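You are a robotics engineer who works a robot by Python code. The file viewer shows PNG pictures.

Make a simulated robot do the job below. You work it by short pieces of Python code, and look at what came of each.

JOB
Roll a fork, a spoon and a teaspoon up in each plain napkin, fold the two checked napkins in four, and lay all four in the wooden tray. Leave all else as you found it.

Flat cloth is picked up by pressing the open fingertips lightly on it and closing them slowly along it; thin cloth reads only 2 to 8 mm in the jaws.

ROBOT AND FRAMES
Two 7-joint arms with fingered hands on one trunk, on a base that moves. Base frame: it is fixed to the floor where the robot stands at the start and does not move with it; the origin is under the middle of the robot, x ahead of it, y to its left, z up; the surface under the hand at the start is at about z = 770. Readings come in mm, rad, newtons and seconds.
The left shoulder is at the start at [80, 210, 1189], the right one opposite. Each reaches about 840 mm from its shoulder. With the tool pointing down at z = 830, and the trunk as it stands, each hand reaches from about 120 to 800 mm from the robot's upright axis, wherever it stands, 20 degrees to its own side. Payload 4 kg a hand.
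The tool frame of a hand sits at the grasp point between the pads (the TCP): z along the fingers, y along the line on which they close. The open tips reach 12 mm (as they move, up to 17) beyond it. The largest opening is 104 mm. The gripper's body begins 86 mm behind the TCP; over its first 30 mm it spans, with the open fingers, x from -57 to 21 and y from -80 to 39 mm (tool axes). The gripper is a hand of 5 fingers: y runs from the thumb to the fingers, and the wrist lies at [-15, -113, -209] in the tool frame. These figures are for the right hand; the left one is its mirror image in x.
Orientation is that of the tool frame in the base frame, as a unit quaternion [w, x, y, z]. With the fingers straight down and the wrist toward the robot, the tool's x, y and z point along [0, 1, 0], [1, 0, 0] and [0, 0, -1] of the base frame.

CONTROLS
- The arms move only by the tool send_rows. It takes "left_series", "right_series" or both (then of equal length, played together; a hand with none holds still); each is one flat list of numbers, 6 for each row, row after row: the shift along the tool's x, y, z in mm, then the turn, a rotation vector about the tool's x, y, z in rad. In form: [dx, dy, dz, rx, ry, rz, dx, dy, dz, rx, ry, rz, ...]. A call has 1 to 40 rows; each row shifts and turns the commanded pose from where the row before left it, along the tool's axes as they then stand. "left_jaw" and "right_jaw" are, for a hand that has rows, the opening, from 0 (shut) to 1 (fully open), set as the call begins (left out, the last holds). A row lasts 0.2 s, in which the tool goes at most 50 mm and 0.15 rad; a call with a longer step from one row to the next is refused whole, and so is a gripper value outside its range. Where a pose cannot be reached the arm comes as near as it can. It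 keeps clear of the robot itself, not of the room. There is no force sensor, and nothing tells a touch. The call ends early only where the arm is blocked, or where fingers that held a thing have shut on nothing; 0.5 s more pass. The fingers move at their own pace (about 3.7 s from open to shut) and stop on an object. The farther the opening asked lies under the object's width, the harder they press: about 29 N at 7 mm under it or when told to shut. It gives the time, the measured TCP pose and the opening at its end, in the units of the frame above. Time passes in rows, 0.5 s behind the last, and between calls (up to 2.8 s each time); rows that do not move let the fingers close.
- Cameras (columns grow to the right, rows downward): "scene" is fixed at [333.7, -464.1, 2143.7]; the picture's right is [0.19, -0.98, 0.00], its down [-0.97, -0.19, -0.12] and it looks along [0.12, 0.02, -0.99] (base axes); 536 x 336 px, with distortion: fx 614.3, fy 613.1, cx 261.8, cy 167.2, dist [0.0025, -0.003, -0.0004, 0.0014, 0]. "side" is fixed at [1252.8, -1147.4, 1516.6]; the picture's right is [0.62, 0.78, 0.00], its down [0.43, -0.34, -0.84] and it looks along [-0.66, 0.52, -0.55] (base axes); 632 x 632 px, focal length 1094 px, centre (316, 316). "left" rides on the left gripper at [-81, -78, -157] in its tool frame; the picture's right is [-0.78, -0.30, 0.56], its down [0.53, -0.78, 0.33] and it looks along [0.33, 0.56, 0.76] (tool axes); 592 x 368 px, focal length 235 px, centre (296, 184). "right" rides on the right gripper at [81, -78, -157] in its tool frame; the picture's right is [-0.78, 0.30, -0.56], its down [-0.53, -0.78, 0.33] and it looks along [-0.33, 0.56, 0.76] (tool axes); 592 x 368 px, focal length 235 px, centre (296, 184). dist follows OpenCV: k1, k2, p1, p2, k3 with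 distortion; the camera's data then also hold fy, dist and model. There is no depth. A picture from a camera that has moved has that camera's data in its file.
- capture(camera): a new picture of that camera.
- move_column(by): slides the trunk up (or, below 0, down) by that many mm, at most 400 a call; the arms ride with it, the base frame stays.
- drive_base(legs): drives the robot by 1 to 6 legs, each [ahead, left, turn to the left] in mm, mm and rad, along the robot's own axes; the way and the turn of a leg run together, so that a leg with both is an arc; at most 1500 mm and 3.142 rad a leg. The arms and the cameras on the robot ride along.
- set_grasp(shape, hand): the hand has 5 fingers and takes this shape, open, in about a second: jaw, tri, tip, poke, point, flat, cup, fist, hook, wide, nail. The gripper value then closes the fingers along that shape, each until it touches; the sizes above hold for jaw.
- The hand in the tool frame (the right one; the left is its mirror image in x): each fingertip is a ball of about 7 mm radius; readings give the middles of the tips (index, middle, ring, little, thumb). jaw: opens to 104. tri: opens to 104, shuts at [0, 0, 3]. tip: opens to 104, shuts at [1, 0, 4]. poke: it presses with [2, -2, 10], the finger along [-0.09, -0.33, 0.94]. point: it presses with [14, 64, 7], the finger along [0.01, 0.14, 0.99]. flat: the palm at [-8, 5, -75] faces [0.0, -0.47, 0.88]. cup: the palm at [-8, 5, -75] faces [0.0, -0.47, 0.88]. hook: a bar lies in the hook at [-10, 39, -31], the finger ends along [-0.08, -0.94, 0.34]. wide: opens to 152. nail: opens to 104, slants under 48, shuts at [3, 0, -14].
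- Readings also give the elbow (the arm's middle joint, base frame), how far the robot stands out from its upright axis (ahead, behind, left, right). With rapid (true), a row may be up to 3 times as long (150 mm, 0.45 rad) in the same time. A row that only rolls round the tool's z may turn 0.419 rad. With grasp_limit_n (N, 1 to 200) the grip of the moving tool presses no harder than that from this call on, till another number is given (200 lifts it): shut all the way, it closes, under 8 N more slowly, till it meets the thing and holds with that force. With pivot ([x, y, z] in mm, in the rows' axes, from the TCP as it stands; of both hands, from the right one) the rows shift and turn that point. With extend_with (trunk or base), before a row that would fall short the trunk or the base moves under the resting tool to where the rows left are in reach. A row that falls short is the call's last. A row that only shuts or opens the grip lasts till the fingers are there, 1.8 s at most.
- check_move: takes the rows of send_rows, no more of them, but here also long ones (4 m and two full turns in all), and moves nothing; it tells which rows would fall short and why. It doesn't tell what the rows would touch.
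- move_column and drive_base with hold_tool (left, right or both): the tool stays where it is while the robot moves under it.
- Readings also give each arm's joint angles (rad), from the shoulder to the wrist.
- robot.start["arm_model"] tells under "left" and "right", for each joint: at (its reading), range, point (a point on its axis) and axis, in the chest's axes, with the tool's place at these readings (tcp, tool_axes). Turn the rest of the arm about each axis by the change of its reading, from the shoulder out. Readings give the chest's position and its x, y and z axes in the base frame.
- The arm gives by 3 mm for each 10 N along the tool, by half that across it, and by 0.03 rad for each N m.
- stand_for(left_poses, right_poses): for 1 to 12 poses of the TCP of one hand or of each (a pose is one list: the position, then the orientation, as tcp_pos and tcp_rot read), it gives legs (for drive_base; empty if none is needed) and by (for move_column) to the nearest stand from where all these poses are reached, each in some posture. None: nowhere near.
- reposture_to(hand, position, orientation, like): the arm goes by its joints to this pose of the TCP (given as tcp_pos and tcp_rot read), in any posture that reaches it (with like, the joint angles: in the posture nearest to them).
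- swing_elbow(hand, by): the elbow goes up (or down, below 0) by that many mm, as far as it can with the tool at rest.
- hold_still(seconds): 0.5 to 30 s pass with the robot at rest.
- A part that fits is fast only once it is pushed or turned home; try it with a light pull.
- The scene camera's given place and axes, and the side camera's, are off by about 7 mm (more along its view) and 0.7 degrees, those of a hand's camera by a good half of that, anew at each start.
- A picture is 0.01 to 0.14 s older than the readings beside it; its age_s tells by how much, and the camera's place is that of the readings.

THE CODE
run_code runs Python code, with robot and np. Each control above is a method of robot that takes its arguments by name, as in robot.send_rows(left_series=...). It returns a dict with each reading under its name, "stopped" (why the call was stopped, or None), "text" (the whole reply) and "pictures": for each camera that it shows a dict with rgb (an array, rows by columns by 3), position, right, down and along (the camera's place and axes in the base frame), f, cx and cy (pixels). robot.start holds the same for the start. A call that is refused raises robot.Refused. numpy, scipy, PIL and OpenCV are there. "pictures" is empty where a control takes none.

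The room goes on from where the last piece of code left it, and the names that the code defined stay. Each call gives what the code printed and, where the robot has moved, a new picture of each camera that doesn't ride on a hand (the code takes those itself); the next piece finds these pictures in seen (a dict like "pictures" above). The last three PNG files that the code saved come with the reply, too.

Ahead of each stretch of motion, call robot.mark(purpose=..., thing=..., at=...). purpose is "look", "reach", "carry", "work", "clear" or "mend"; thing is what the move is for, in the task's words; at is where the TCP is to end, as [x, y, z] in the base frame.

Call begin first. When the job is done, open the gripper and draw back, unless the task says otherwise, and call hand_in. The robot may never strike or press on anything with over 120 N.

Request:
begin()

```text
The code runs in /workdir/runs/start0.
time: 0.0
left_tcp_pos: [422.3, -70.9, 950.5]
left_tcp_rot: [-0.001, 0.707, 0.707, 0.001]
left_opening: 103.7
left_shape: jaw
left_fingertips: [[-6.0, 58.2, 3.8], [10.4, 58.7, 3.9], [27.4, 59.9, 0.0], [43.3, 57.2, -18.8], [0.2, -58.7, 2.1]]
left_joint angles: [-1.288, 0.682, 0.564, 1.766, -0.77, -1.719, 0.367]
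left_elbow: [119.0, 38.0, 945.0]
right_tcp_pos: [335.2, -409.8, 923.7]
right_tcp_rot: [0.0, 0.708, 0.706, 0.0]
right_opening: 103.7
right_shape: jaw
right_fingertips: [[6.2, 58.1, 3.5], [-11.3, 58.4, 4.2], [-28.0, 59.1, -0.1], [-42.6, 56.7, -18.8], [0.3, -59.2, 2.1]]
right_joint angles: [1.625, 0.387, -0.731, 2.112, 0.759, -1.813, -0.454]
right_elbow: [61.0, -309.0, 905.0]
trunk travel left (down, up): [-564.0, 276.0]
robot x, y, heading: [1.1, -0.3, -0.001]
stands out: [500.0, 270.0, 300.0, 470.0]
chest position: [1.8, -1.8, 1188.6]
chest axes: [[1.0, 0.0, -0.0015], [0.0, 1.0, 0.0015], [0.0015, -0.0015, 1.0]]
at 0 s; pictures: scene, side
```

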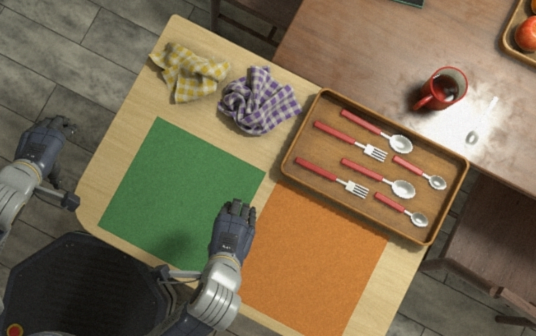

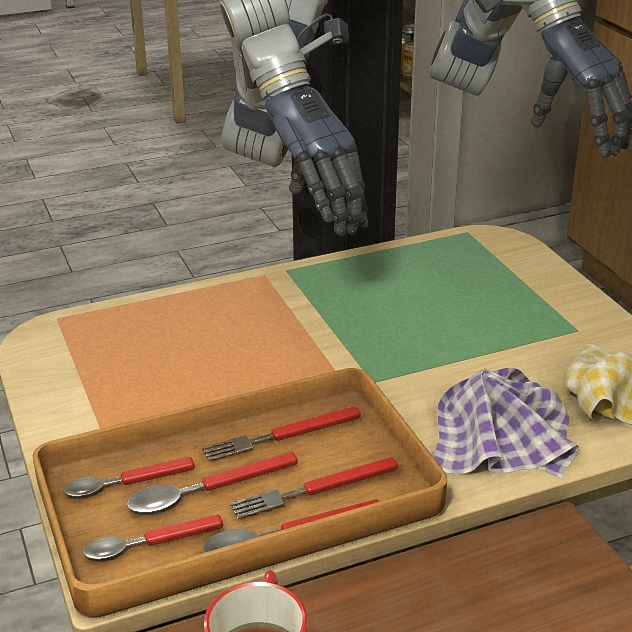

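```python
import numpy as np, cv2, json
from PIL import Image
print(robot.start.keys())
for k,v in robot.start.items():
    if k not in ('pictures','text'):
        print(k, v)
for k,p in robot.start['pictures'].items():
    print(k, {a:(b if a!='rgb' else b.shape) for a,b in p.items()})
def save(img,name,scale=1):
    im=Image.fromarray(img)
    if scale!=1: im=im.resize((int(im.width*scale),int(im.height*scale)),Image.LANCZOS)
    im.save(name)
rl=robot.capture(camera='left'); rr=robot.capture(camera='right')
print(rl['text'])
print({a:(b if a!='rgb' else b.shape) for a,b in rl['pictures']['left'].items()})
save(robot.start['pictures']['scene']['rgb'],'scene.png',3)
save(rl['pictures']['left']['rgb'],'l.png',2)
save(rr['pictures']['right']['rgb'],'r.png',2)
```

```text
dict_keys(['stopped', 'text', 'time', 'left_tcp_pos', 'left_tcp_rot', 'left_opening', 'left_shape', 'left_fingertips', 'left_joint angles', 'left_elbow', 'right_tcp_pos', 'right_tcp_rot', 'right_opening', 'right_shape', 'right_fingertips', 'right_joint angles', 'right_elbow', 'trunk travel left (down, up)', 'robot x, y, heading', 'stands out', 'chest position', 'chest axes', 'pictures', 'arm_model'])
stopped None
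time 0.0
left_tcp_pos [422.3, -70.9, 950.5]
left_tcp_rot [-0.001, 0.707, 0.707, 0.001]
left_opening 103.7
left_shape jaw
left_fingertips [[-6.0, 58.2, 3.8], [10.4, 58.7, 3.9], [27.4, 59.9, 0.0], [43.3, 57.2, -18.8], [0.2, -58.7, 2.1]]
left_joint angles [-1.288, 0.682, 0.564, 1.766, -0.77, -1.719, 0.367]
left_elbow [119.0, 38.0, 945.0]
right_tcp_pos [335.2, -409.8, 923.7]
right_tcp_rot [0.0, 0.708, 0.706, 0.0]
right_opening 103.7
right_shape jaw
right_fingertips [[6.2, 58.1, 3.5], [-11.3, 58.4, 4.2], [-28.0, 59.1, -0.1], [-42.6, 56.7, -18.8], [0.3, -59.2, 2.1]]
right_joint angles [1.625, 0.387, -0.731, 2.112, 0.759, -1.813, -0.454]
right_elbow [61.0, -309.0, 905.0]
trunk travel left (down, up) [-564.0, 276.0]
robot x, y, heading [1.1, -0.3, -0.001]
stands out [500.0, 270.0, 300.0, 470.0]
chest position [1.8, -1.8, 1188.6]
chest axes [[1.0, 0.0, -0.0015], [0.0, 1.0, 0.0015], [0.0015, -0.0015, 1.0]]
arm_model {'left': {'at': [-1.28805, 0.68225, 0.56374, 1.76662, -0.76934, -1.71845, 0.366], 'range': [[-1.8675, 1.8675], [-1.15192, 2.16421], [-2.56563, 2.56563], [0.03491, 2.56563], [-2.86234, 2.86234], [-2.00713, 2.00713], [-3.00197, 3.00197]], 'point': [[78.1, 211.9, 69.9], [78.2, 211.8, -0.1], [94.2, 157.2, -69.8], [117.5, 39.4, -243.3], [173.5, 19.3, -165.3], [305.6, -52.8, -27.6], [347.8, -52.8, -83.4]], 'axis': [[-0.0015, 0.0015, 1.0], [-0.9603, -0.279, -0.001], [-0.1771, 0.6067, 0.775], [-0.6965, -0.6336, 0.3368], [-0.6476, 0.353, -0.6753], [-0.2854, -0.9341, -0.2145], [-0.6035, 0.0013, 0.7974]], 'slides': [False, False, False, False, False, False, False], 'tcp': [419.5, -68.1, -236.5], 'tool_axes': [[0.0, 1.0, -0.0016], [1.0, 0.0, 0.0021], [0.0021, -0.0016, -1.0]]}, 'right': {'at': [1.6256, 0.38816, -0.73094, 2.11255, 0.75974, -1.81357, -0.45326], 'range': [[-1.8675, 1.8675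], [-1.15192, 2.16421], [-2.56563, 2.56563], [0.03491, 2.56563], [-2.86234, 2.86234], [-2.00713, 2.00713], [-3.00197, 3.00197]], 'point': [[78.1, -208.1, 70.5], [78.2, -208.2, 0.5], [76.5, -242.4, -82.7], [59.9, -307.5, -282.7], [106.4, -334.4, -200.6], [218.3, -421.1, -53.7], [260.6, -421.4, -109.5]], 'axis': [[0.0015, -0.0015, -1.0], [-0.9985, 0.0547, -0.0016], [-0.0194, -0.3793, -0.9251], [-0.7776, -0.5759, 0.2524], [0.5485, -0.4249, 0.7201], [-0.3521, -0.8985, -0.2621], [0.6043, -0.0044, -0.7967]], 'slides': [False, False, False, False, False, False, False], 'tcp': [332.5, -407.1, -262.6], 'tool_axes': [[0.0036, 1.0, -0.0028], [1.0, -0.0036, 0.0032], [0.0032, -0.0028, -1.0]]}}
scene {'position': array([ 333.7, -464.1, 2143.7]), 'right': array([ 0.1936, -0.9811,  0.    ]), 'down': array([-0.9742, -0.1922, -0.1181]), 'along': array([ 0.1159,  0.0229, -0.993 ]), 'f': 614.3, 'cx': 261.8, 'cy': 167.2, 'fy': 613.1, 'dist': array([ 0.0025, -0.003 , -0.0004,  0.0014,  0.    ]), 'model': 'radial', 'age_s': 0.029, 'rgb': (336, 536, 3)}
right {'position': array([ 257.9, -328. , 1080.9]), 'right': array([ 0.2925, -0.7787,  0.555 ]), 'down': array([-0.7795, -0.5304, -0.3334]), 'along': array([ 0.5539, -0.3351, -0.7622]), 'f': 234.8, 'cx': 296.0, 'cy': 184.0, 'age_s': 0.032, 'rgb': (368, 592, 3)}
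left {'position': array([ 343.9, -152.2, 1107.7]), 'right': array([-0.2976, -0.7739, -0.559 ]), 'down': array([-0.7767,  0.5368, -0.3296]), 'along': array([ 0.5551,  0.336 , -0.7609]), 'f': 234.8, 'cx': 296.0, 'cy': 184.0, 'age_s': 0.04, 'rgb': (368, 592, 3)}
side {'position': array([ 1252.8, -1147.4,  1516.6]), 'right': array([0.6221, 0.7829, 0.    ]), 'down': array([ 0.4267, -0.339 , -0.8385]), 'along': array([-0.6565,  0.5216, -0.545 ]), 'f': 1094.4, 'cx': 316.0, 'cy': 316.0, 'age_s': 0.021, 'rgb': (632, 632, 3)}
taken
{'position': array([ 343.9, -152.2, 1107.7]), 'right': array([-0.2976, -0.7739, -0.559 ]), 'down': array([-0.7767,  0.5368, -0.3296]), 'along': array([ 0.5551,  0.336 , -0.7609]), 'f': 234.8, 'cx': 296.0, 'cy': 184.0, 'age_s': 0.04, 'rgb': (368, 592, 3)}
at 0 s; pictures: scene.png, l.png, r.png
```

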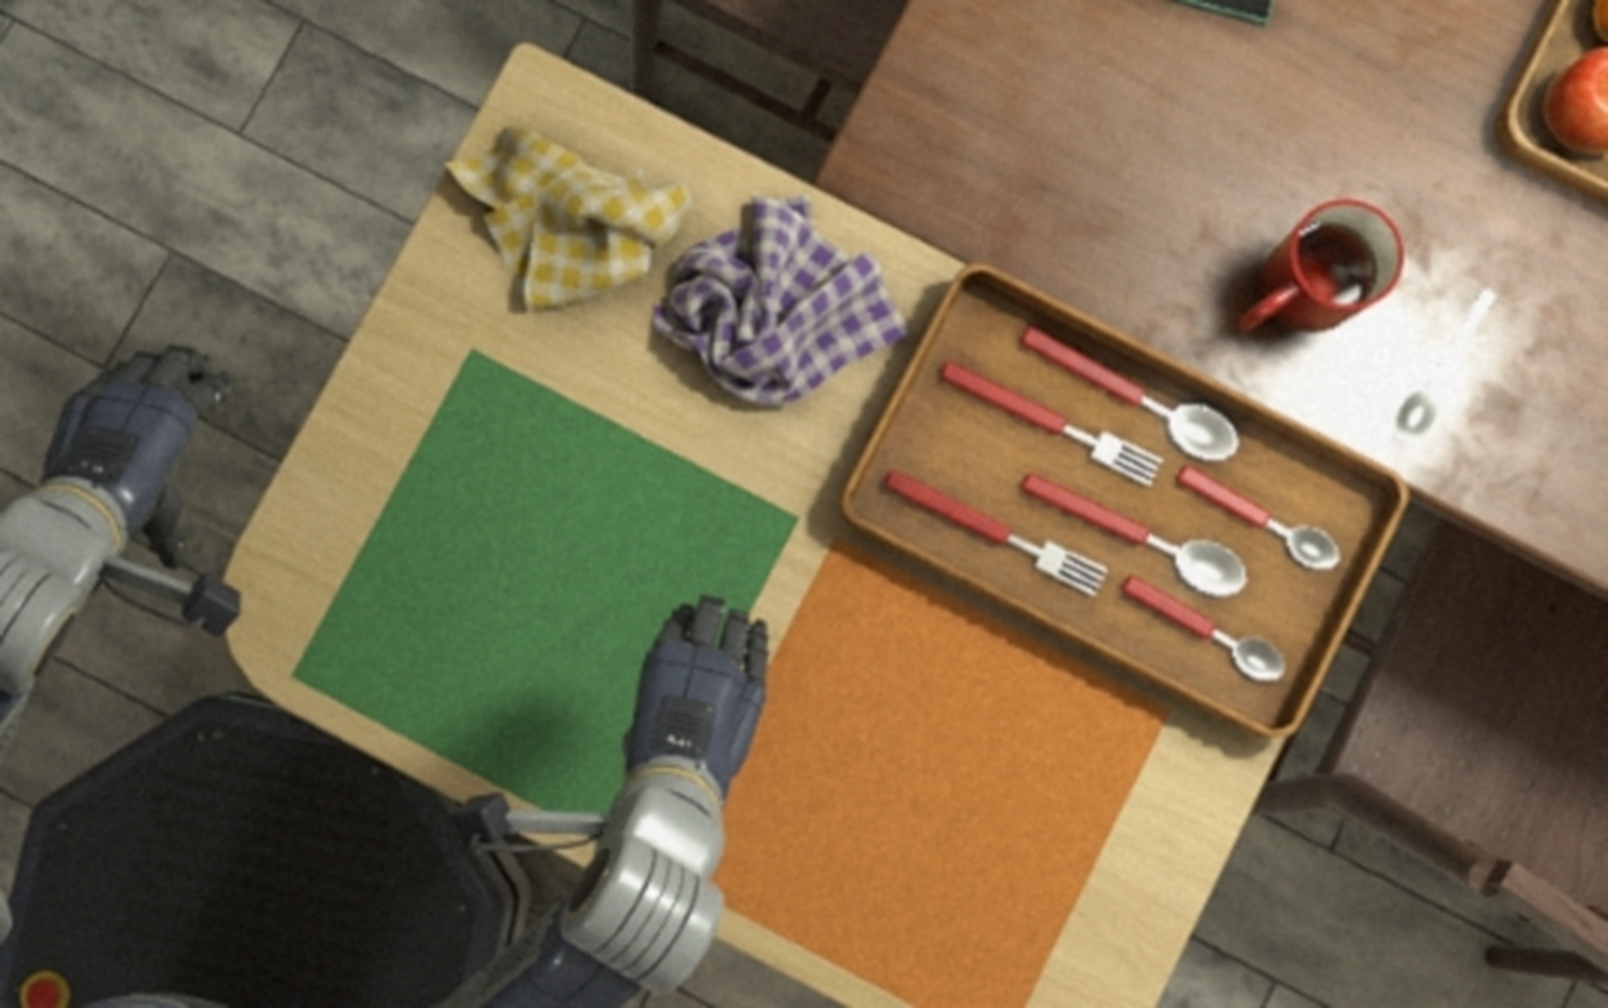

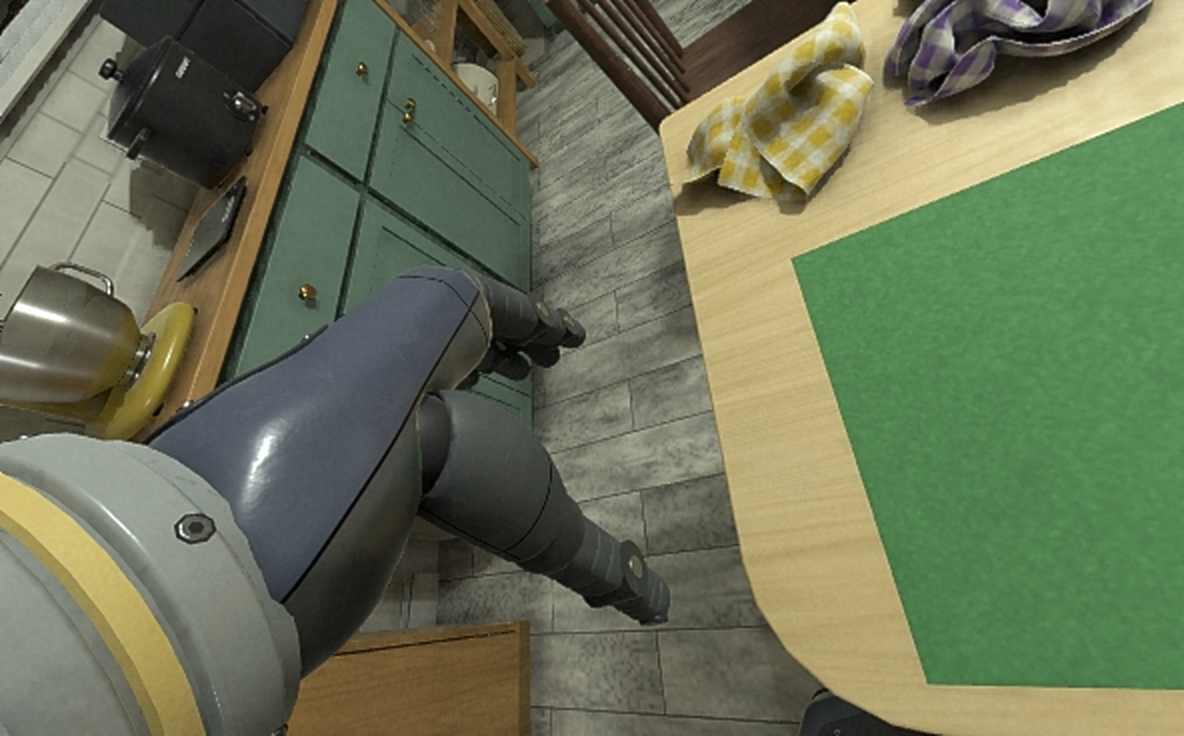

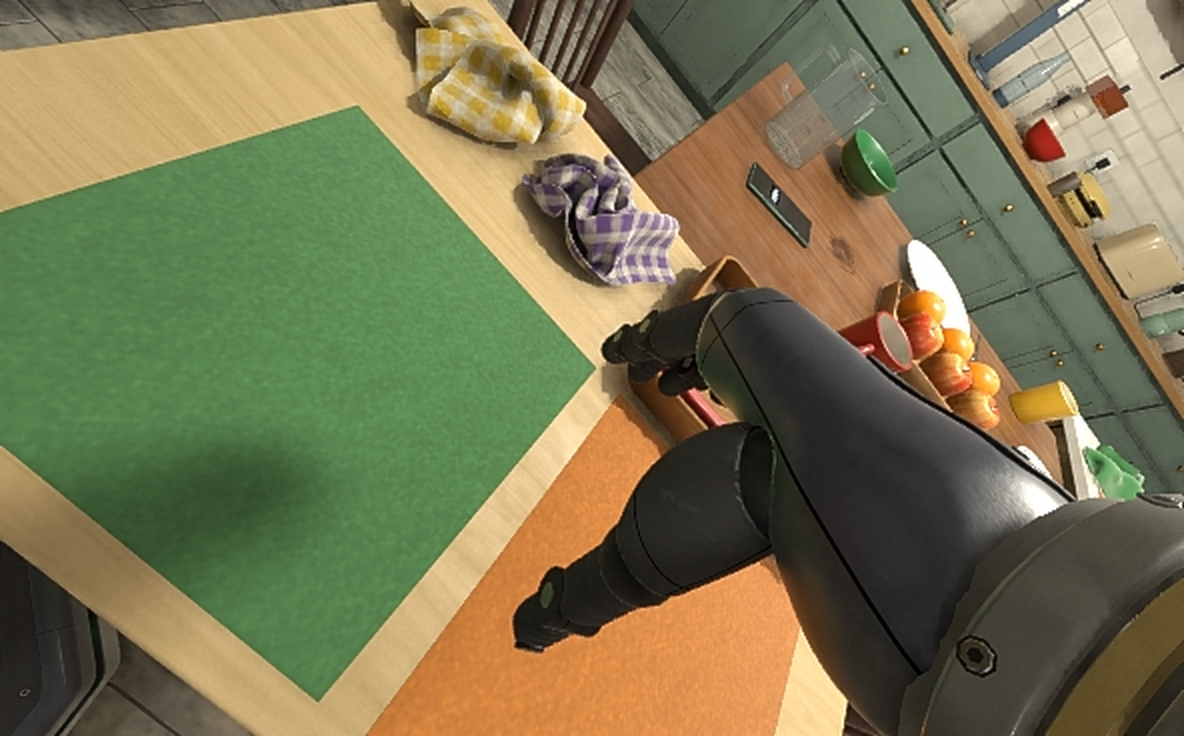

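```python
from scipy.spatial.transform import Rotation as Rot
def ray(p,u,v):
    fx=p['f']; fy=p.get('fy',fx)
    if 'dist' in p:
        K=np.array([[fx,0,p['cx']],[0,fy,p['cy']],[0,0,1]])
        x,y=cv2.undistortPoints(np.array([[[u,v]]],float),K,np.array(p['dist']))[0,0]
    else:
        x=(u-p['cx'])/fx; y=(v-p['cy'])/fy
    d=x*np.array(p['right'])+y*np.array(p['down'])+np.array(p['along'])
    return np.array(p['position'],float), d/np.linalg.norm(d)
def onz(p,u,v,z):
    o,d=ray(p,u,v); return o+d*(z-o[2])/d[2]
def proj(p,P):
    P=np.asarray(P,float); q=P-np.array(p['position'])
    X=q@np.array(p['right']);Y=q@np.array(p['down']);Z=q@np.array(p['along'])
    x=X/Z;y=Y/Z
    if 'dist' in p:
        k1,k2,p1,p2,k3=p['dist']; r2=x*x+y*y; s=1+k1*r2+k2*r2**2+k3*r2**3
        x,y=x*s+2*p1*x*y+p2*(r2+2*x*x), y*s+p1*(r2+2*y*y)+2*p2*x*y
    return np.stack([p['f']*x+p['cx'],p.get('fy',p['f'])*y+p['cy']],-1)
def tri(obs):
    A=np.zeros((3,3));b=np.zeros(3);rs=[]
    for p,u,v in obs:
        o,d=ray(p,u,v);M=np.eye(3)-np.outer(d,d);A+=M;b+=M@o;rs.append((o,M))
    X=np.linalg.solve(A,b)
    return X,[round(float(np.linalg.norm(M@(X-o))),1) for o,M in rs]
S0=robot.start['pictures']['scene'];D0=robot.start['pictures']['side'];L0=rl['pictures']['left'];R0=rr['pictures']['right']
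pts={'gFL':[(S0,472/3,349/3),(D0,578,331),(L0,792/2,258/2),(R0,357/2,106/2)],
'gFR':[(S0,798/3,518/3),(R0,595/2,369/2)],
'gNL':[(S0,293/3,676/3),(D0,468,233),(L0,927/2,684/2)],
'gNR':[(D0,286,270),(R0,318/2,701/2)],
'oNL':[(D0,265,276)],'oNR':[(D0,57,318)],'oFR':[(S0,1168/3,710/3)],'oFL':[(S0,835/3,541/3)]}
for k,o in pts.items():
    if len(o)>1: print(k,*tri(o))
    print('   ',[onz(p,u,v,770).round(1) for p,u,v in o])
save(D0['rgb'],'side.png',2)
```

```text
gFL [ 569.1490288  -190.14748089  763.83418192] [15.7, 3.8, 6.7, 7.8]
    [array([ 562.5, -176.6,  770. ]), array([ 579.7, -202.4,  770. ]), array([ 567.5, -195.9,  770. ]), array([ 564.6, -200.4,  770. ])]
gFR [ 475.97309558 -451.66612976  790.19498961] [9.1, 9.1]
    [array([ 483.7, -444.1,  770. ]), array([ 484.8, -467.7,  770. ])]
gNL [ 296.34983641 -105.52269936  754.25238241] [10.7, 1.8, 9.6]
    [array([294.9, -98.8, 770. ]), array([ 318.5, -130. ,  770. ]), array([ 299.9, -116.7,  770. ])]
gNR [ 220.66907153 -386.2815255   759.74602939] [5.5, 5.5]
    [array([ 240., -394.,  770.]), array([ 218. , -388.4,  770. ])]
    [array([ 235.2, -425.3,  770. ])]
    [array([ 155.9, -688.8,  770. ])]
    [array([ 396.1, -740.3,  770. ])]
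    [array([ 472. , -474.6,  770. ])]
at 0 s; pictures: side.png
```

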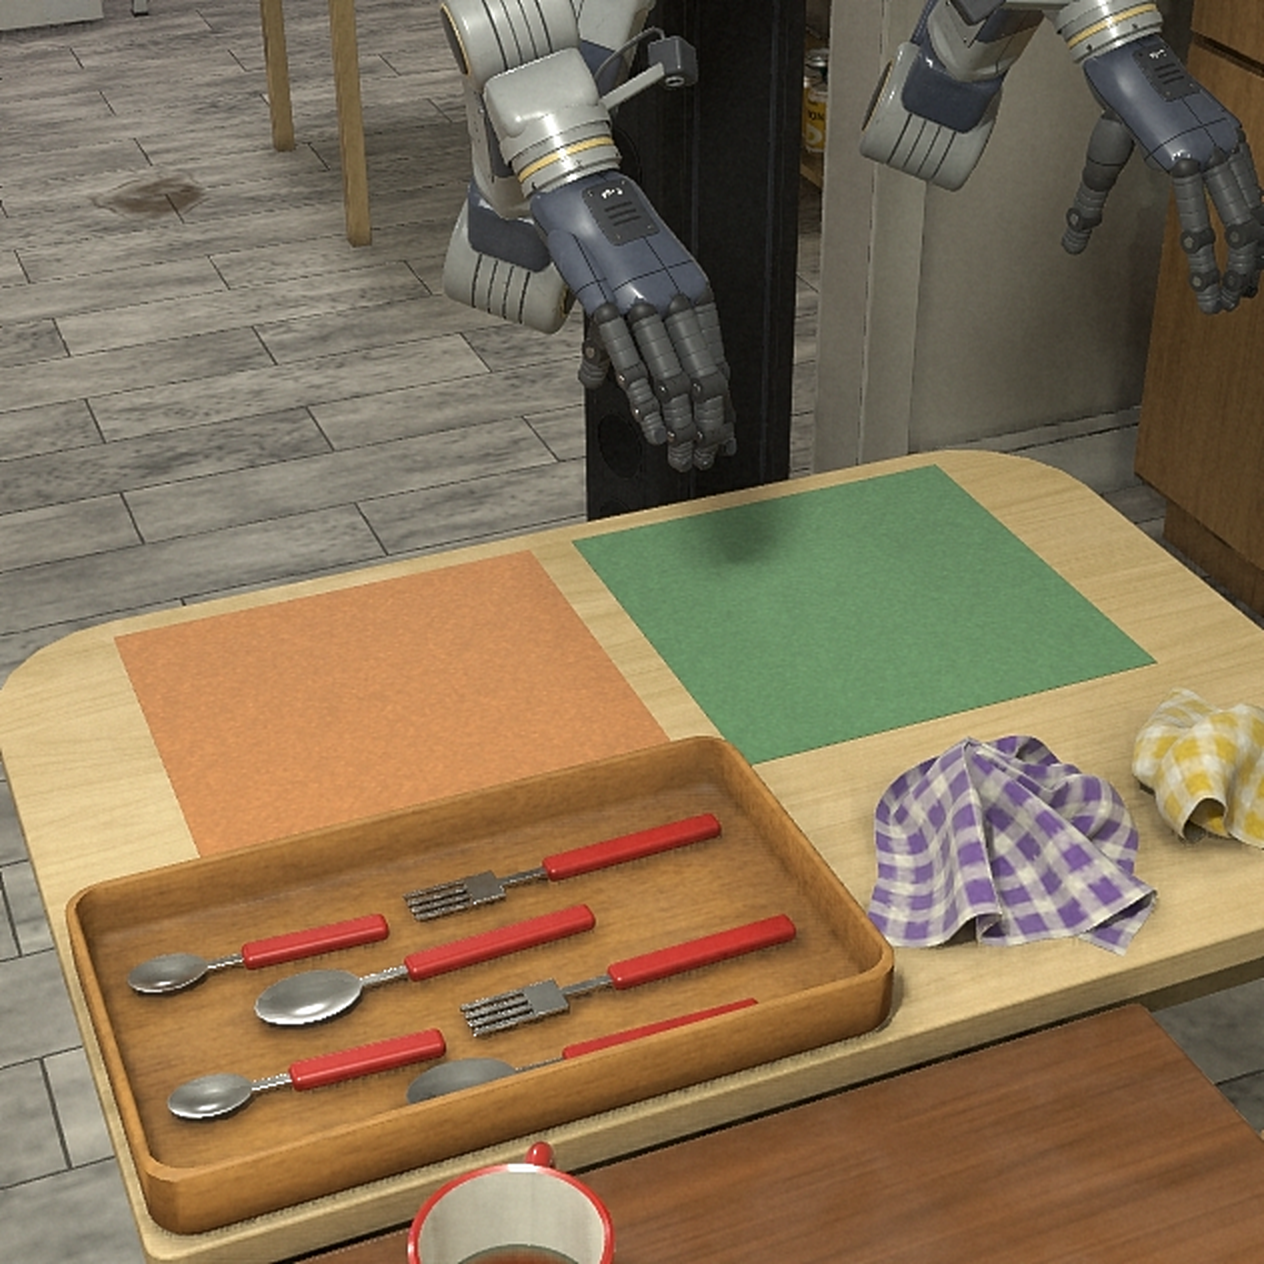

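```python
import os
print(os.cpu_count())
from scipy.ndimage import map_coordinates
from scipy.optimize import least_squares
def edge_pts(p,a,b,chan,n=30,w=5,t0=0.05,t1=0.95):
    img=p['rgb'].astype(float)
    s=img.sum(-1)+1
    if chan=='g': F=(img[...,1]-img[...,0])
    elif chan=='o': F=(img[...,0]-img[...,1])
    a=np.array(a,float);b=np.array(b,float);d=(b-a)/np.linalg.norm(b-a);nn=np.array([-d[1],d[0]])
    out=[]
    ss=np.arange(-w,w+.01,0.25)
    for t in np.linspace(t0,t1,n):
        c=a+(b-a)*t
        prof=np.mean([map_coordinates(F,[(c[1]+k*d[1]+ss*nn[1]),(c[0]+k*d[0]+ss*nn[0])],order=1) for k in (-1,0,1)],0)
        lo=prof[:5].mean();hi=prof[-5:].mean()
        if abs(hi-lo)<20: continue
        fr=np.clip((prof-lo)/(hi-lo),-0.2,1.2)
        s0=w-fr.mean()*2*w
        out.append(c+nn*s0)
    return np.array(out)
E=[]  # cam, edge name, pts
def add(cam,p,name,a,b,ch,sc,**k):
    q=edge_pts(p,np.array(a)/sc-0.5*(1-1/sc),np.array(b)/sc-0.5*(1-1/sc),ch,**k)
    q0=q-q.mean(0);u,s,vt=np.linalg.svd(q0);r=q0@vt[1]
    q=q[np.abs(r)<max(0.5,2*np.median(np.abs(r)))]
    E.append((cam,name,q));print(cam,name,len(q),r.std().round(2))
add('scene',S0,'gF',(472,349),(798,518),'g',3);add('scene',S0,'gL',(472,349),(293,676),'g',3);add('scene',S0,'gN',(293,676),(500,785),'g',3,t1=0.7);add('scene',S0,'gR',(798,518),(752,605),'g',3,n=8,t0=.2,t1=.8,w=3)
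add('scene',S0,'oL',(835,541),(775,655),'o',3,n=10,t0=.3,w=3);add('scene',S0,'oR',(1168,710),(1030,1000),'o',3,t0=.2);add('scene',S0,'oN',(725,905),(915,1003),'o',3,w=3,n=15)
add('side',D0,'gN',(573,540),(936,465),'g',2,w=4);add('side',D0,'gL',(936,465),(1157,662),'g',2);add('side',D0,'gF',(1157,662),(760,762),'g',2);add('side',D0,'gR',(573,540),(715,735),'g',2)
add('side',D0,'oN',(114,636),(530,550),'o',2,w=4);add('side',D0,'oR',(114,636),(200,855),'o',2);add('side',D0,'oL',(530,550),(668,738),'o',2)
add('left',L0,'gF',(792,258),(1184,102),'g',2);add('left',L0,'gL',(792,258),(927,684),'g',2);add('left',L0,'gN',(927,684),(1180,689),'g',2)
add('right',R0,'gF',(357,106),(595,369),'g',2);add('right',R0,'gL',(357,106),(5,211),'g',2);add('right',R0,'gN',(5,449),(318,701),'g',2);add('right',R0,'gR',(318,701),(595,369),'g',2)
add('right',R0,'oL',(613,402),(372,734),'o',2)
```

```text
2
scene gF 30 0.09
scene gL 30 0.09
scene gN 30 0.09
scene gR 8 0.02
scene oL 10 0.1
scene oR 30 0.13
scene oN 15 0.08
side gN 30 0.08
side gL 30 0.08
side gF 30 0.07
side gR 30 0.09
side oN 30 0.1
side oR 30 0.13
side oL 30 0.16
left gF 30 0.08
left gL 30 0.08
left gN 30 0.12
right gF 30 0.06
right gL 30 0.06
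right gN 30 0.07
right gR 30 0.04
right oL 30 0.12
at 0 s; pictures: none, as the robot has not moved
```

```python
def corr(p,c):
    # c: 3 shift (cam axes, mm) + 3 rot (cam axes, rad)
    M=np.stack([p['right'],p['down'],p['along']],1)
    u,s,vt=np.linalg.svd(M);M=u@vt
    M2=M@Rot.from_rotvec(c[3:]).as_matrix()
    q=dict(p);q['position']=np.array(p['position'])+M@c[:3];q['right'],q['down'],q['along']=M2.T
    return q
def rect(c,z):
    cx,cy,th,a,b=c;e1=np.array([np.cos(th),np.sin(th),0]);e2=np.array([-np.sin(th),np.cos(th),0]);o=np.array([cx,cy,z])
    NL=o-e1*a/2+e2*b/2;NR=o-e1*a/2-e2*b/2;FL=o+e1*a/2+e2*b/2;FR=o+e1*a/2-e2*b/2
    return {'N':(NL,NR),'F':(FL,FR),'L':(NL,FL),'R':(NR,FR)}
cams0={'scene':S0,'side':D0,'left':L0,'right':R0};cn=list(cams0)
def lineres(p,A,B,q):
    out=[]
    o=p['position'];n=np.cross(A-o,B-o);n/=np.linalg.norm(n)
    for u,v in q: out.append(ray(p,u,v)[1]@n*p['f'])
    return np.array(out)
E2=[(c,n,q[np.linspace(0,len(q)-1,5).astype(int)]) for c,n,q in E]
def res(x):
    cs={k:corr(cams0[k],x[6*i:6*i+6]) for i,k in enumerate(cn)}
    z=x[24];G=rect(x[25:30],z);O=rect(x[30:35],z);r=[]
    for c,n,q in E2:
        A,B=(G if n[0]=='g' else O)[n[1]]
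        r+=list(lineres(cs[c],A,B,q)/0.3)
    for i,k in enumerate(cn):
        sp,sr=(5,0.008) if i<2 else (2.5,0.0045)
        r+=list(x[6*i:6*i+3]/sp)+list(x[6*i+3:6*i+6]/sr)
    r+=[(z-770)/5,(x[33]-x[34])/1]
    return np.array(r)
x0=np.r_[np.zeros(24),768,392,-285,-0.3,285,285,310,-600,-0.3,280,280]
sol=least_squares(res,x0,x_scale=np.r_[np.tile([1,1,1,.002,.002,.002],4),1,1,1,.002,1,1,1,1,.002,1,1])
np.set_printoptions(suppress=True,precision=3,linewidth=160)
x=sol.x;print(sol.cost);print(x[:24].reshape(4,6));print(x[24:]);cov=np.linalg.inv(sol.jac.T@sol.jac);print(np.sqrt(np.diag(cov))[24:])
CC={k:x[6*i:6*i+6].copy() for i,k in enumerate(cn)}
```

```text
14.067981169451055
[[ 4.395  0.232 -0.601  0.     0.011 -0.002]
 [-5.893 -0.738  0.706  0.006  0.001  0.006]
 [ 0.153  0.777 -0.696 -0.001 -0.    -0.   ]
 [-1.204 -2.511  0.728  0.004 -0.003 -0.003]]
[ 769.984  394.014 -290.156   -0.283  279.661  279.845  307.378 -588.142   -0.283  279.787  279.787]
[2.069 1.868 1.827 0.003 0.888 0.88  2.081 1.94  0.003 1.326 0.871]
at 0 s; pictures: none, as the robot has not moved
```

```python
TH=-0.283
e1=np.array([np.cos(TH),np.sin(TH),0]);e2=np.array([-np.sin(TH),np.cos(TH),0]);e3=np.array([0,0,1.])
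RT=np.stack([e1,e2,e3],1)
def W(u,v=None,z=None):
    if v is None: return np.asarray(u,float)@RT.T
    return RT@np.array([u,v,z],float)
def T(P): return np.asarray(P,float)@RT
def fix(p,name): return corr(p,CC[name])
def ortho(p,z,u0,u1,v0,v1,s=2.0,grid=50,name=None):
    us=np.arange(u1,u0,-1/s);vs=np.arange(v1,v0,-1/s)
    U,V=np.meshgrid(us,vs,indexing='ij')
    P=np.stack([U,V,np.full_like(U,z)],-1)@RT.T
    uv=proj(p,P).astype(np.float32)
    dep=(P-p['position'])@p['along']
    uv[dep<10]=-100
    im=cv2.remap(p['rgb'],uv[...,0],uv[...,1],cv2.INTER_CUBIC)
    im=np.ascontiguousarray(im)
    if grid:
        ov=im.copy()
        for u in range(int(np.ceil(u0/grid))*grid,int(u1),grid):
            y=int(round((u1-u)*s));cv2.line(ov,(0,y),(im.shape[1],y),(0,255,255),1)
        for v in range(int(np.ceil(v0/grid))*grid,int(v1),grid):
            xx=int(round((v1-v)*s));cv2.line(ov,(xx,0),(xx,im.shape[0]),(0,255,255),1)
        im=cv2.addWeighted(ov,0.3,im,0.7,0)
        for u in range(int(np.ceil(u0/grid))*grid,int(u1),grid):
            y=int(round((u1-u)*s));cv2.putText(im,str(u),(2,y-2),0,0.45,(255,255,255),1)
        for v in range(int(np.ceil(v0/grid))*grid,int(v1),grid):
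            xx=int(round((v1-v)*s));cv2.putText(im,str(v),(xx+2,12),0,0.45,(255,255,255),1)
    if name: Image.fromarray(im).save(name)
    return im
S=fix(S0,'scene');D=fix(D0,'side')
print(T([394.014,-290.156,770]),T([307.378,-588.142,770]))
ortho(S,770,250,950,-800,100,1.6,name='top.png')
ortho(S,783,580,900,-760,-290,3,name='tray.png')
ortho(D,783,580,900,-760,-290,3,name='tray2.png');
```

```text
[ 459.363 -168.591  770.   ] [ 459.382 -478.915  770.   ]
at 0 s; pictures: top.png, tray.png, tray2.png
```

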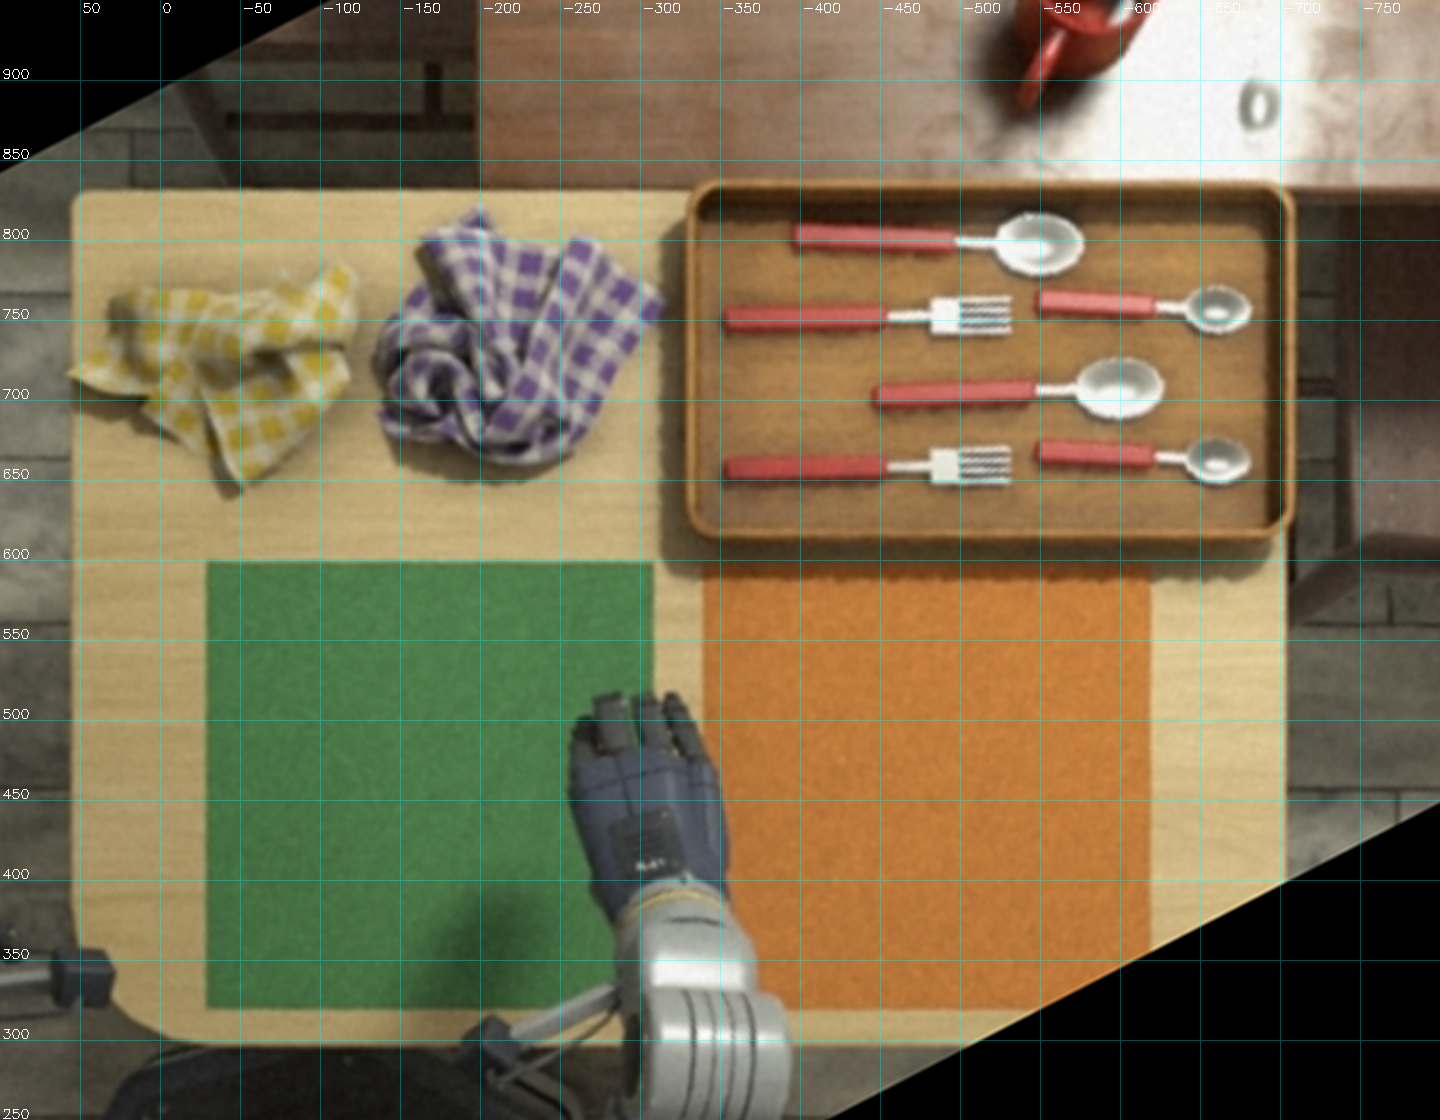

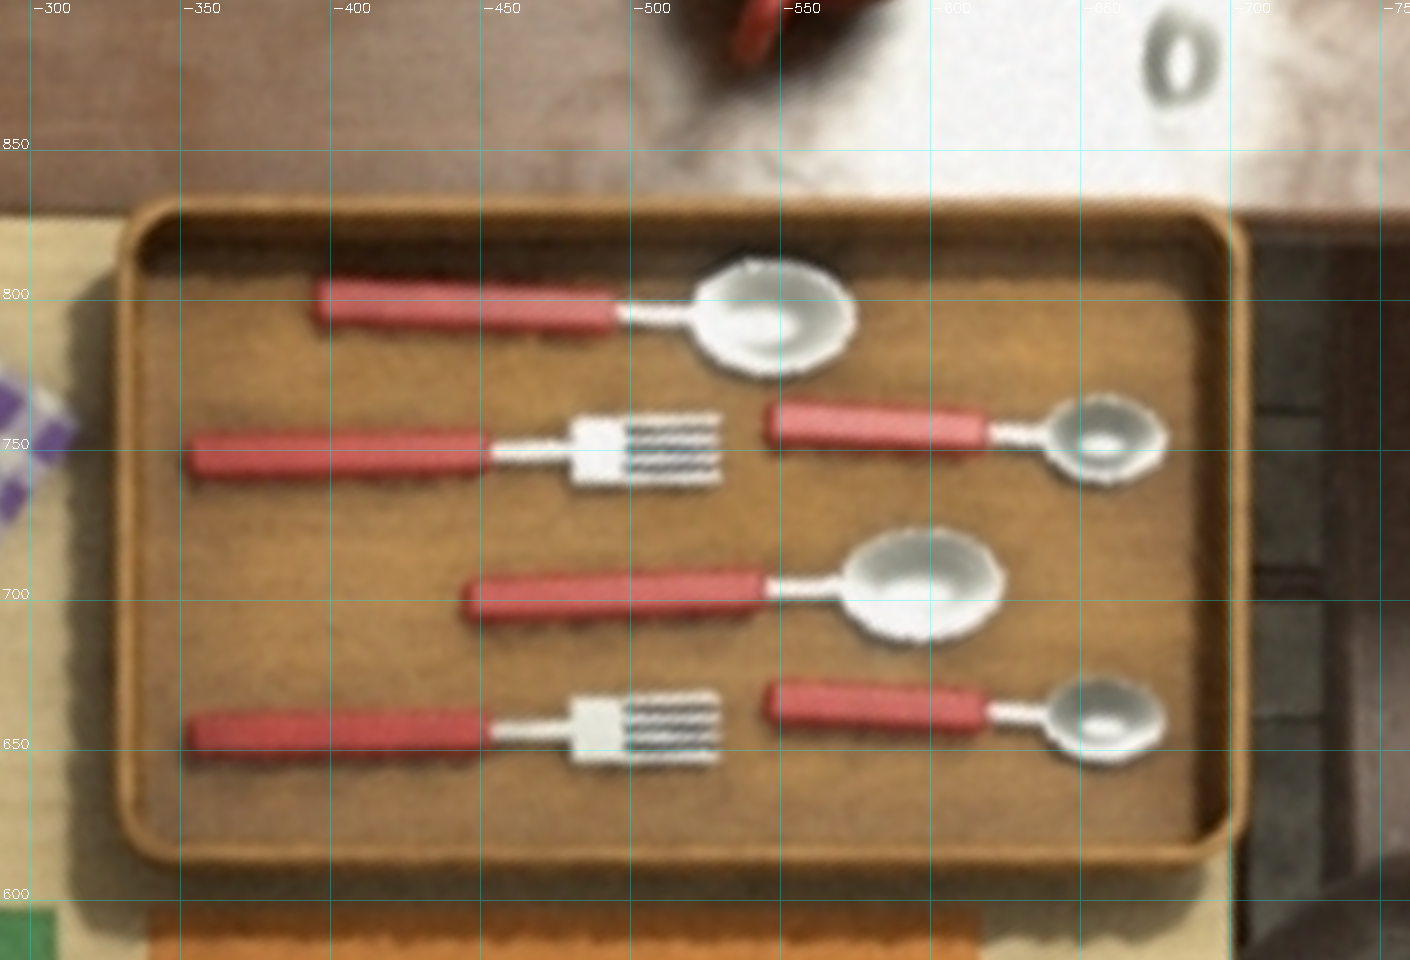

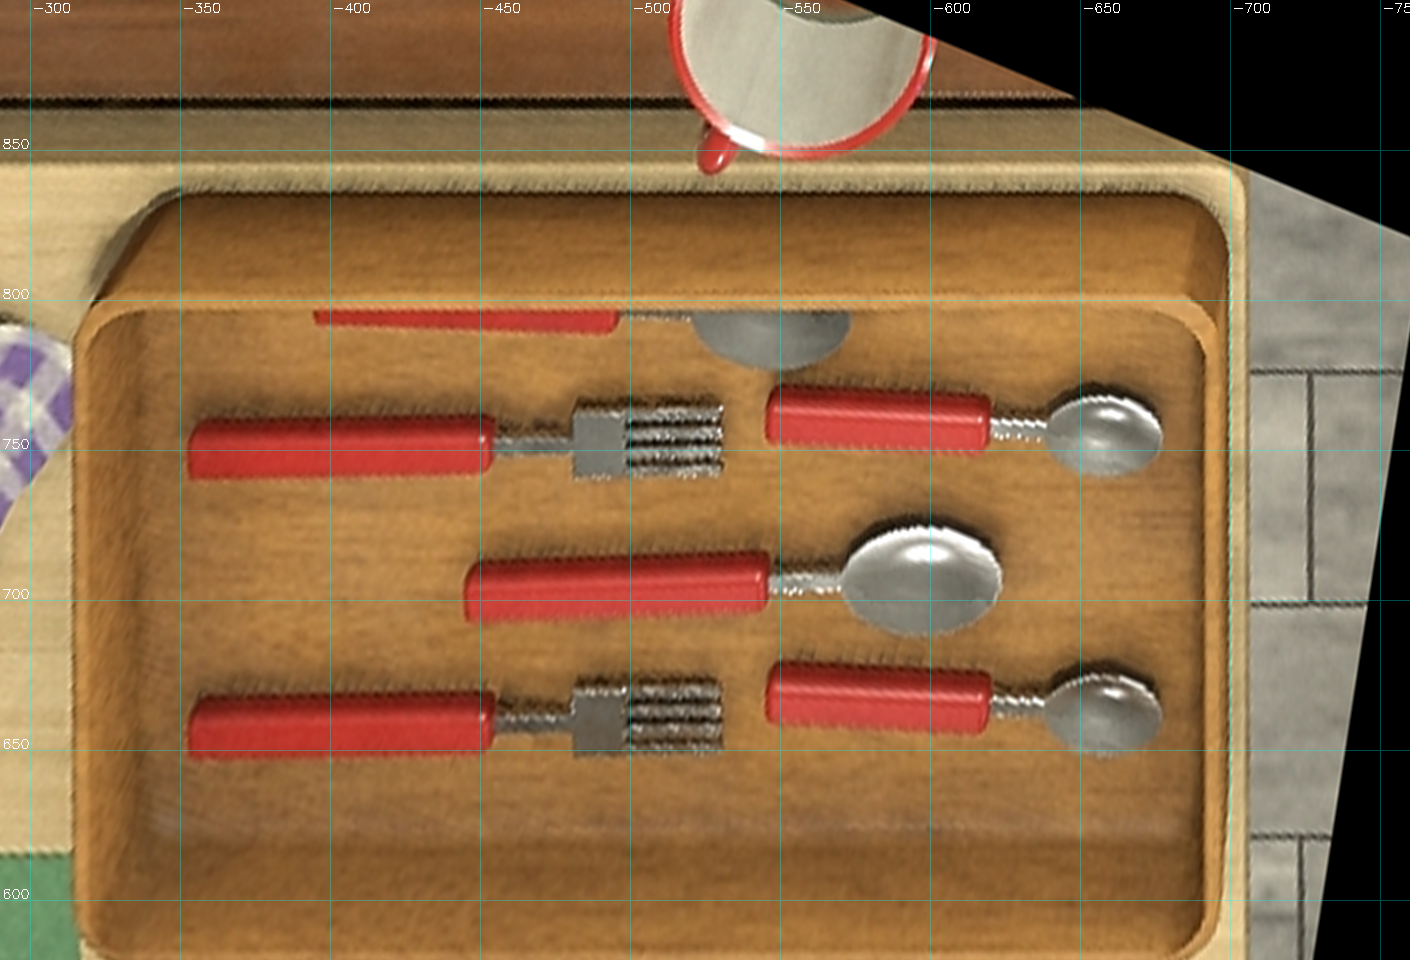

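```python
L=fix(L0,'left');Rr=fix(R0,'right')
X,r=tri([(S,522/3,905/3),(Rr,116/2,655/2)]);print('base corner',X,T(X),r)
for z in (200,250,300,350):
    print(z,[onz(S,u/3,v/3,z)[:2].round(0) for u,v in [(210,698),(250,697),(425,778),(500,880),(525,905),(520,940),(35,810),(5,950)]])
AM=robot.start['arm_model']
def fk(side,q,allp=False):
    m=AM[side];R=np.eye(3);t=np.zeros(3);ps=[];ax=[]
    for i in range(7):
        a=np.array(m['axis'][i]);a=a/np.linalg.norm(a);p=np.array(m['point'][i])
        ps.append(R@p+t);ax.append(R@a)
        Ri=Rot.from_rotvec(a*(q[i]-m['at'][i])).as_matrix()
        t=R@(p-Ri@p)+t;R=R@Ri
    P=R@np.array(m['tcp'])+t;Rt=R@np.array(m['tool_axes']).T
    return (P,Rt,np.array(ps),np.array(ax)) if allp else (P,Rt)
def ik(side,P,Rt,q0=None,w=0.02):
    m=AM[side];rg=np.array(m['range']);q0=np.array(m['at'] if q0 is None else q0)
    def f(q):
        p,r=fk(side,q);return np.r_[(p-P),200*Rot.from_matrix(r@Rt.T).as_rotvec(),w*20*(q-q0)]
    s=least_squares(f,np.clip(q0,rg[:,0]+.04,rg[:,1]-.04),bounds=(rg[:,0]+.03,rg[:,1]-.03))
    e=f(s.x);return s.x,np.linalg.norm(e[:3]),np.linalg.norm(e[3:6])/200
RD=np.array([[0,1,0],[1,0,0],[0,0,-1.]]).T
def Rdown(yaw=0,pitch=0,roll=0):
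    # in table axes. yaw about up; pitch>0: hand top leans away from the robot; roll>0: top leans to the right
    return Rot.from_euler('z',yaw,degrees=True).as_matrix()@Rot.from_euler('y',pitch,degrees=True).as_matrix()@Rot.from_euler('x',roll,degrees=True).as_matrix()@RD
tests=[('right',798,-470,782),('right',757,-600,782),('right',655,-430,782),('right',380,-170,782),('right',330,-280,775),('right',590,-280,775),('left',330,-60,775),('left',590,-60,775),('left',330,-365,775),('left',560,-365,775),('right',330,-590,775),('right',560,-590,775),('left',790,-400,800),('left',720,40,790),('right',800,-200,790),('left',300,-365,775),('right',330,-280,1050),('left',330,-40,1050)]
for bu,bv,cz in [(0,-320,1189),(0,-320,1120),(30,-320,1189)]:
    print(bu,bv,cz)
    for s,u,v,z in tests:
        q,ep,er=ik(s,np.array([u-bu,v-bv,z-cz]),Rdown())
        print('  ',s,u,v,z,q.round(2),round(ep,1),round(er,3))
```

```text
base corner [ -17.536 -155.872 -820.122] [  26.687 -154.569 -820.122] [8.1, 8.1]
200 [array([245., 105.]), array([254.,  65.]), array([ 208., -133.]), array([ 120., -232.]), array([ 100., -263.]), array([  65., -265.]), array([ 97., 256.]), array([-48., 252.])]
250 [array([247.,  91.]), array([256.,  51.]), array([ 211., -142.]), array([ 126., -238.]), array([ 106., -268.]), array([  72., -270.]), array([103., 238.]), array([-38., 234.])]
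300 [array([249.,  76.]), array([258.,  37.]), array([ 214., -150.]), array([ 131., -244.]), array([ 112., -273.]), array([  79., -275.]), array([109., 219.]), array([-28., 215.])]
350 [array([252.,  61.]), array([260.,  23.]), array([ 217., -159.]), array([ 137., -250.]), array([ 118., -278.]), array([  85., -281.]), array([115., 201.]), array([-18., 197.])]
0 -320 1189
   right 798 -470 782 [-0.05  1.2  -0.76  0.06  0.62 -0.52  0.19] 26.6 0.094
   right 757 -600 782 [ 0.17  1.21 -0.68  0.06  0.8  -0.6  -0.21] 4.2 0.017
   right 655 -430 782 [ 0.21  0.8  -0.85  0.98  0.25 -1.01  0.55] 0.0 0.0
   right 380 -170 782 [-0.39  0.63 -1.08  1.37 -0.09 -1.59  1.41] 0.0 0.0
   right 330 -280 775 [ 0.72 -0.18 -1.62  1.81 -0.66 -1.38  0.85] 0.0 0.0
   right 590 -280 775 [-0.09  0.79 -0.92  1.01  0.09 -1.15  0.95] 0.0 0.0
   left 330 -60 775 [-0.71 -0.66  0.67  2.13  0.27 -0.95  0.2 ] 0.0 0.0
   left 590 -60 775 [-0.38  0.57  0.85  1.31 -0.13 -1.11 -0.49] 0.0 0.0
   left 330 -365 775 [-1.47  0.05  0.43  1.78 -0.57 -1.48  0.99] 0.0 0.0
   left 560 -365 775 [-0.95  0.64  0.67  1.13 -0.63 -1.06  0.41] 0.0 0.0
   right 330 -590 775 [ 1.28 -0.5  -0.51  2.12  0.26 -1.25 -0.9 ] 0.0 0.0
   right 560 -590 775 [ 0.83  0.49 -0.91  1.42  0.33 -1.08  0.09] 0.0 0.0
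   left 790 -400 800 [-0.44  1.23  0.52  0.06 -0.93 -0.53  0.68] 55.8 0.187
   left 720 40 790 [ 0.17  1.12  0.78  0.34 -0.35 -0.8  -0.59] 0.0 0.0
   right 800 -200 790 [-0.44  1.22 -0.85  0.06  0.3  -0.5   0.85] 76.4 0.234
   left 300 -365 775 [-1.5  -0.    0.35  1.83 -0.58 -1.54  1.08] 0.0 0.0
   right 330 -280 1050 [-0.    1.69 -1.35  2.04  1.17 -1.98  1.9 ] 0.0 0.0
   left 330 -40 1050 [-0.62  1.55  1.12  2.41 -1.22 -1.98 -1.59] 0.0 0.0
0 -320 1120
   right 798 -470 782 [-0.05  1.32 -0.76  0.06  0.66 -0.67  0.15] 13.2 0.056
   right 757 -600 782 [ 0.26  1.23 -0.71  0.32  0.71 -0.83 -0.07] 0.0 0.0
   right 655 -430 782 [ 0.24  0.88 -0.83  1.11  0.3  -1.19  0.53] 0.0 0.0
   right 380 -170 782 [-0.41  0.72 -1.02  1.5  -0.02 -1.77  1.34] 0.0 0.0
   right 330 -280 775 [ 1.01 -0.35 -1.85  1.95 -0.77 -1.5   0.61] 0.0 0.0
   right 590 -280 775 [-0.07  0.87 -0.9   1.15  0.15 -1.33  0.9 ] 0.0 0.0
   left 330 -60 775 [-0.61 -0.5   0.78  2.32  0.35 -1.28  0.03] 0.0 0.0
   left 590 -60 775 [-0.38  0.67  0.84  1.44 -0.2  -1.31 -0.49] 0.0 0.0
   left 330 -365 775 [-1.5   0.17  0.49  1.93 -0.61 -1.66  0.81] 0.0 0.0
   left 560 -365 775 [-0.96  0.72  0.65  1.26 -0.63 -1.23  0.33] 0.0 0.0
   right 330 -590 775 [ 1.3  -0.38 -0.63  2.3   0.21 -1.5  -0.72] 0.0 0.0
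   right 560 -590 775 [ 0.81  0.59 -0.87  1.55  0.39 -1.28  0.14] 0.0 0.0
   left 790 -400 800 [-0.44  1.33  0.54  0.06 -0.89 -0.65  0.61] 41.3 0.164
   left 720 40 790 [ 0.11  1.15  0.76  0.56 -0.35 -1.01 -0.57] 0.0 0.0
   right 800 -200 790 [-0.44  1.32 -0.85  0.06  0.38 -0.61  0.76] 59.5 0.217
   left 300 -365 775 [-1.54  0.12  0.42  1.97 -0.63 -1.72  0.9 ] 0.0 0.0
   right 330 -280 1050 [ 0.03  1.92 -1.22  1.95  1.4  -1.98  1.83] 0.0 0.0
   left 330 -40 1050 [-0.66  1.79  0.89  2.28 -1.53 -1.98 -1.56] 0.0 0.0
30 -320 1189
   right 798 -470 782 [-0.05  1.21 -0.78  0.06  0.65 -0.58  0.17] 7.8 0.03
   right 757 -600 782 [ 0.31  1.05 -0.72  0.43  0.65 -0.75 -0.04] 0.0 0.0
   right 655 -430 782 [ 0.28  0.71 -0.88  1.14  0.2  -1.07  0.57] 0.0 0.0
   right 380 -170 782 [ 1.29 -0.58 -2.06  1.43 -0.96 -1.25  0.82] 0.0 0.0
   right 330 -280 775 [ 0.44 -0.28 -1.36  1.85 -0.76 -1.35  0.85] 0.0 0.0
   right 590 -280 775 [-0.05  0.72 -0.95  1.15  0.04 -1.22  0.98] 0.0 0.0
   left 330 -60 775 [-0.72 -0.82  0.59  2.19  0.23 -0.85  0.32] 0.0 0.0
   left 590 -60 775 [-0.46  0.48  0.9   1.43 -0.09 -1.15 -0.49] 0.0 0.0
   left 330 -365 775 [-1.5  -0.    0.35  1.83 -0.58 -1.54  1.08] 0.0 0.0
   left 560 -365 775 [-1.04  0.56  0.68  1.25 -0.61 -1.11  0.44] 0.0 0.0
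   right 330 -590 775 [ 1.29 -0.59 -0.39  2.17  0.33 -1.27 -1.04] 0.0 0.0
   right 560 -590 775 [ 0.95  0.39 -0.96  1.54  0.3  -1.12  0.04] 0.0 0.0
   left 790 -400 800 [-0.46  1.23  0.51  0.06 -0.92 -0.59  0.69] 37.1 0.135
   left 720 40 790 [ 0.08  0.98  0.78  0.63 -0.25 -0.93 -0.65] 0.0 0.0
   right 800 -200 790 [-0.46  1.22 -0.87  0.06  0.33 -0.55  0.85] 56.9 0.189
   left 300 -365 775 [-1.53 -0.04  0.27  1.86 -0.6  -1.6   1.18] 0.0 0.0
   right 330 -280 1050 [-0.06  1.77 -1.38  2.09  1.27 -1.98  2.04] 0.0 0.0
   left 330 -40 1050 [-0.59  1.65  1.1   2.49 -1.36 -1.98 -1.76] 0.0 0.0
at 0 s; pictures: none, as the robot has not moved
```

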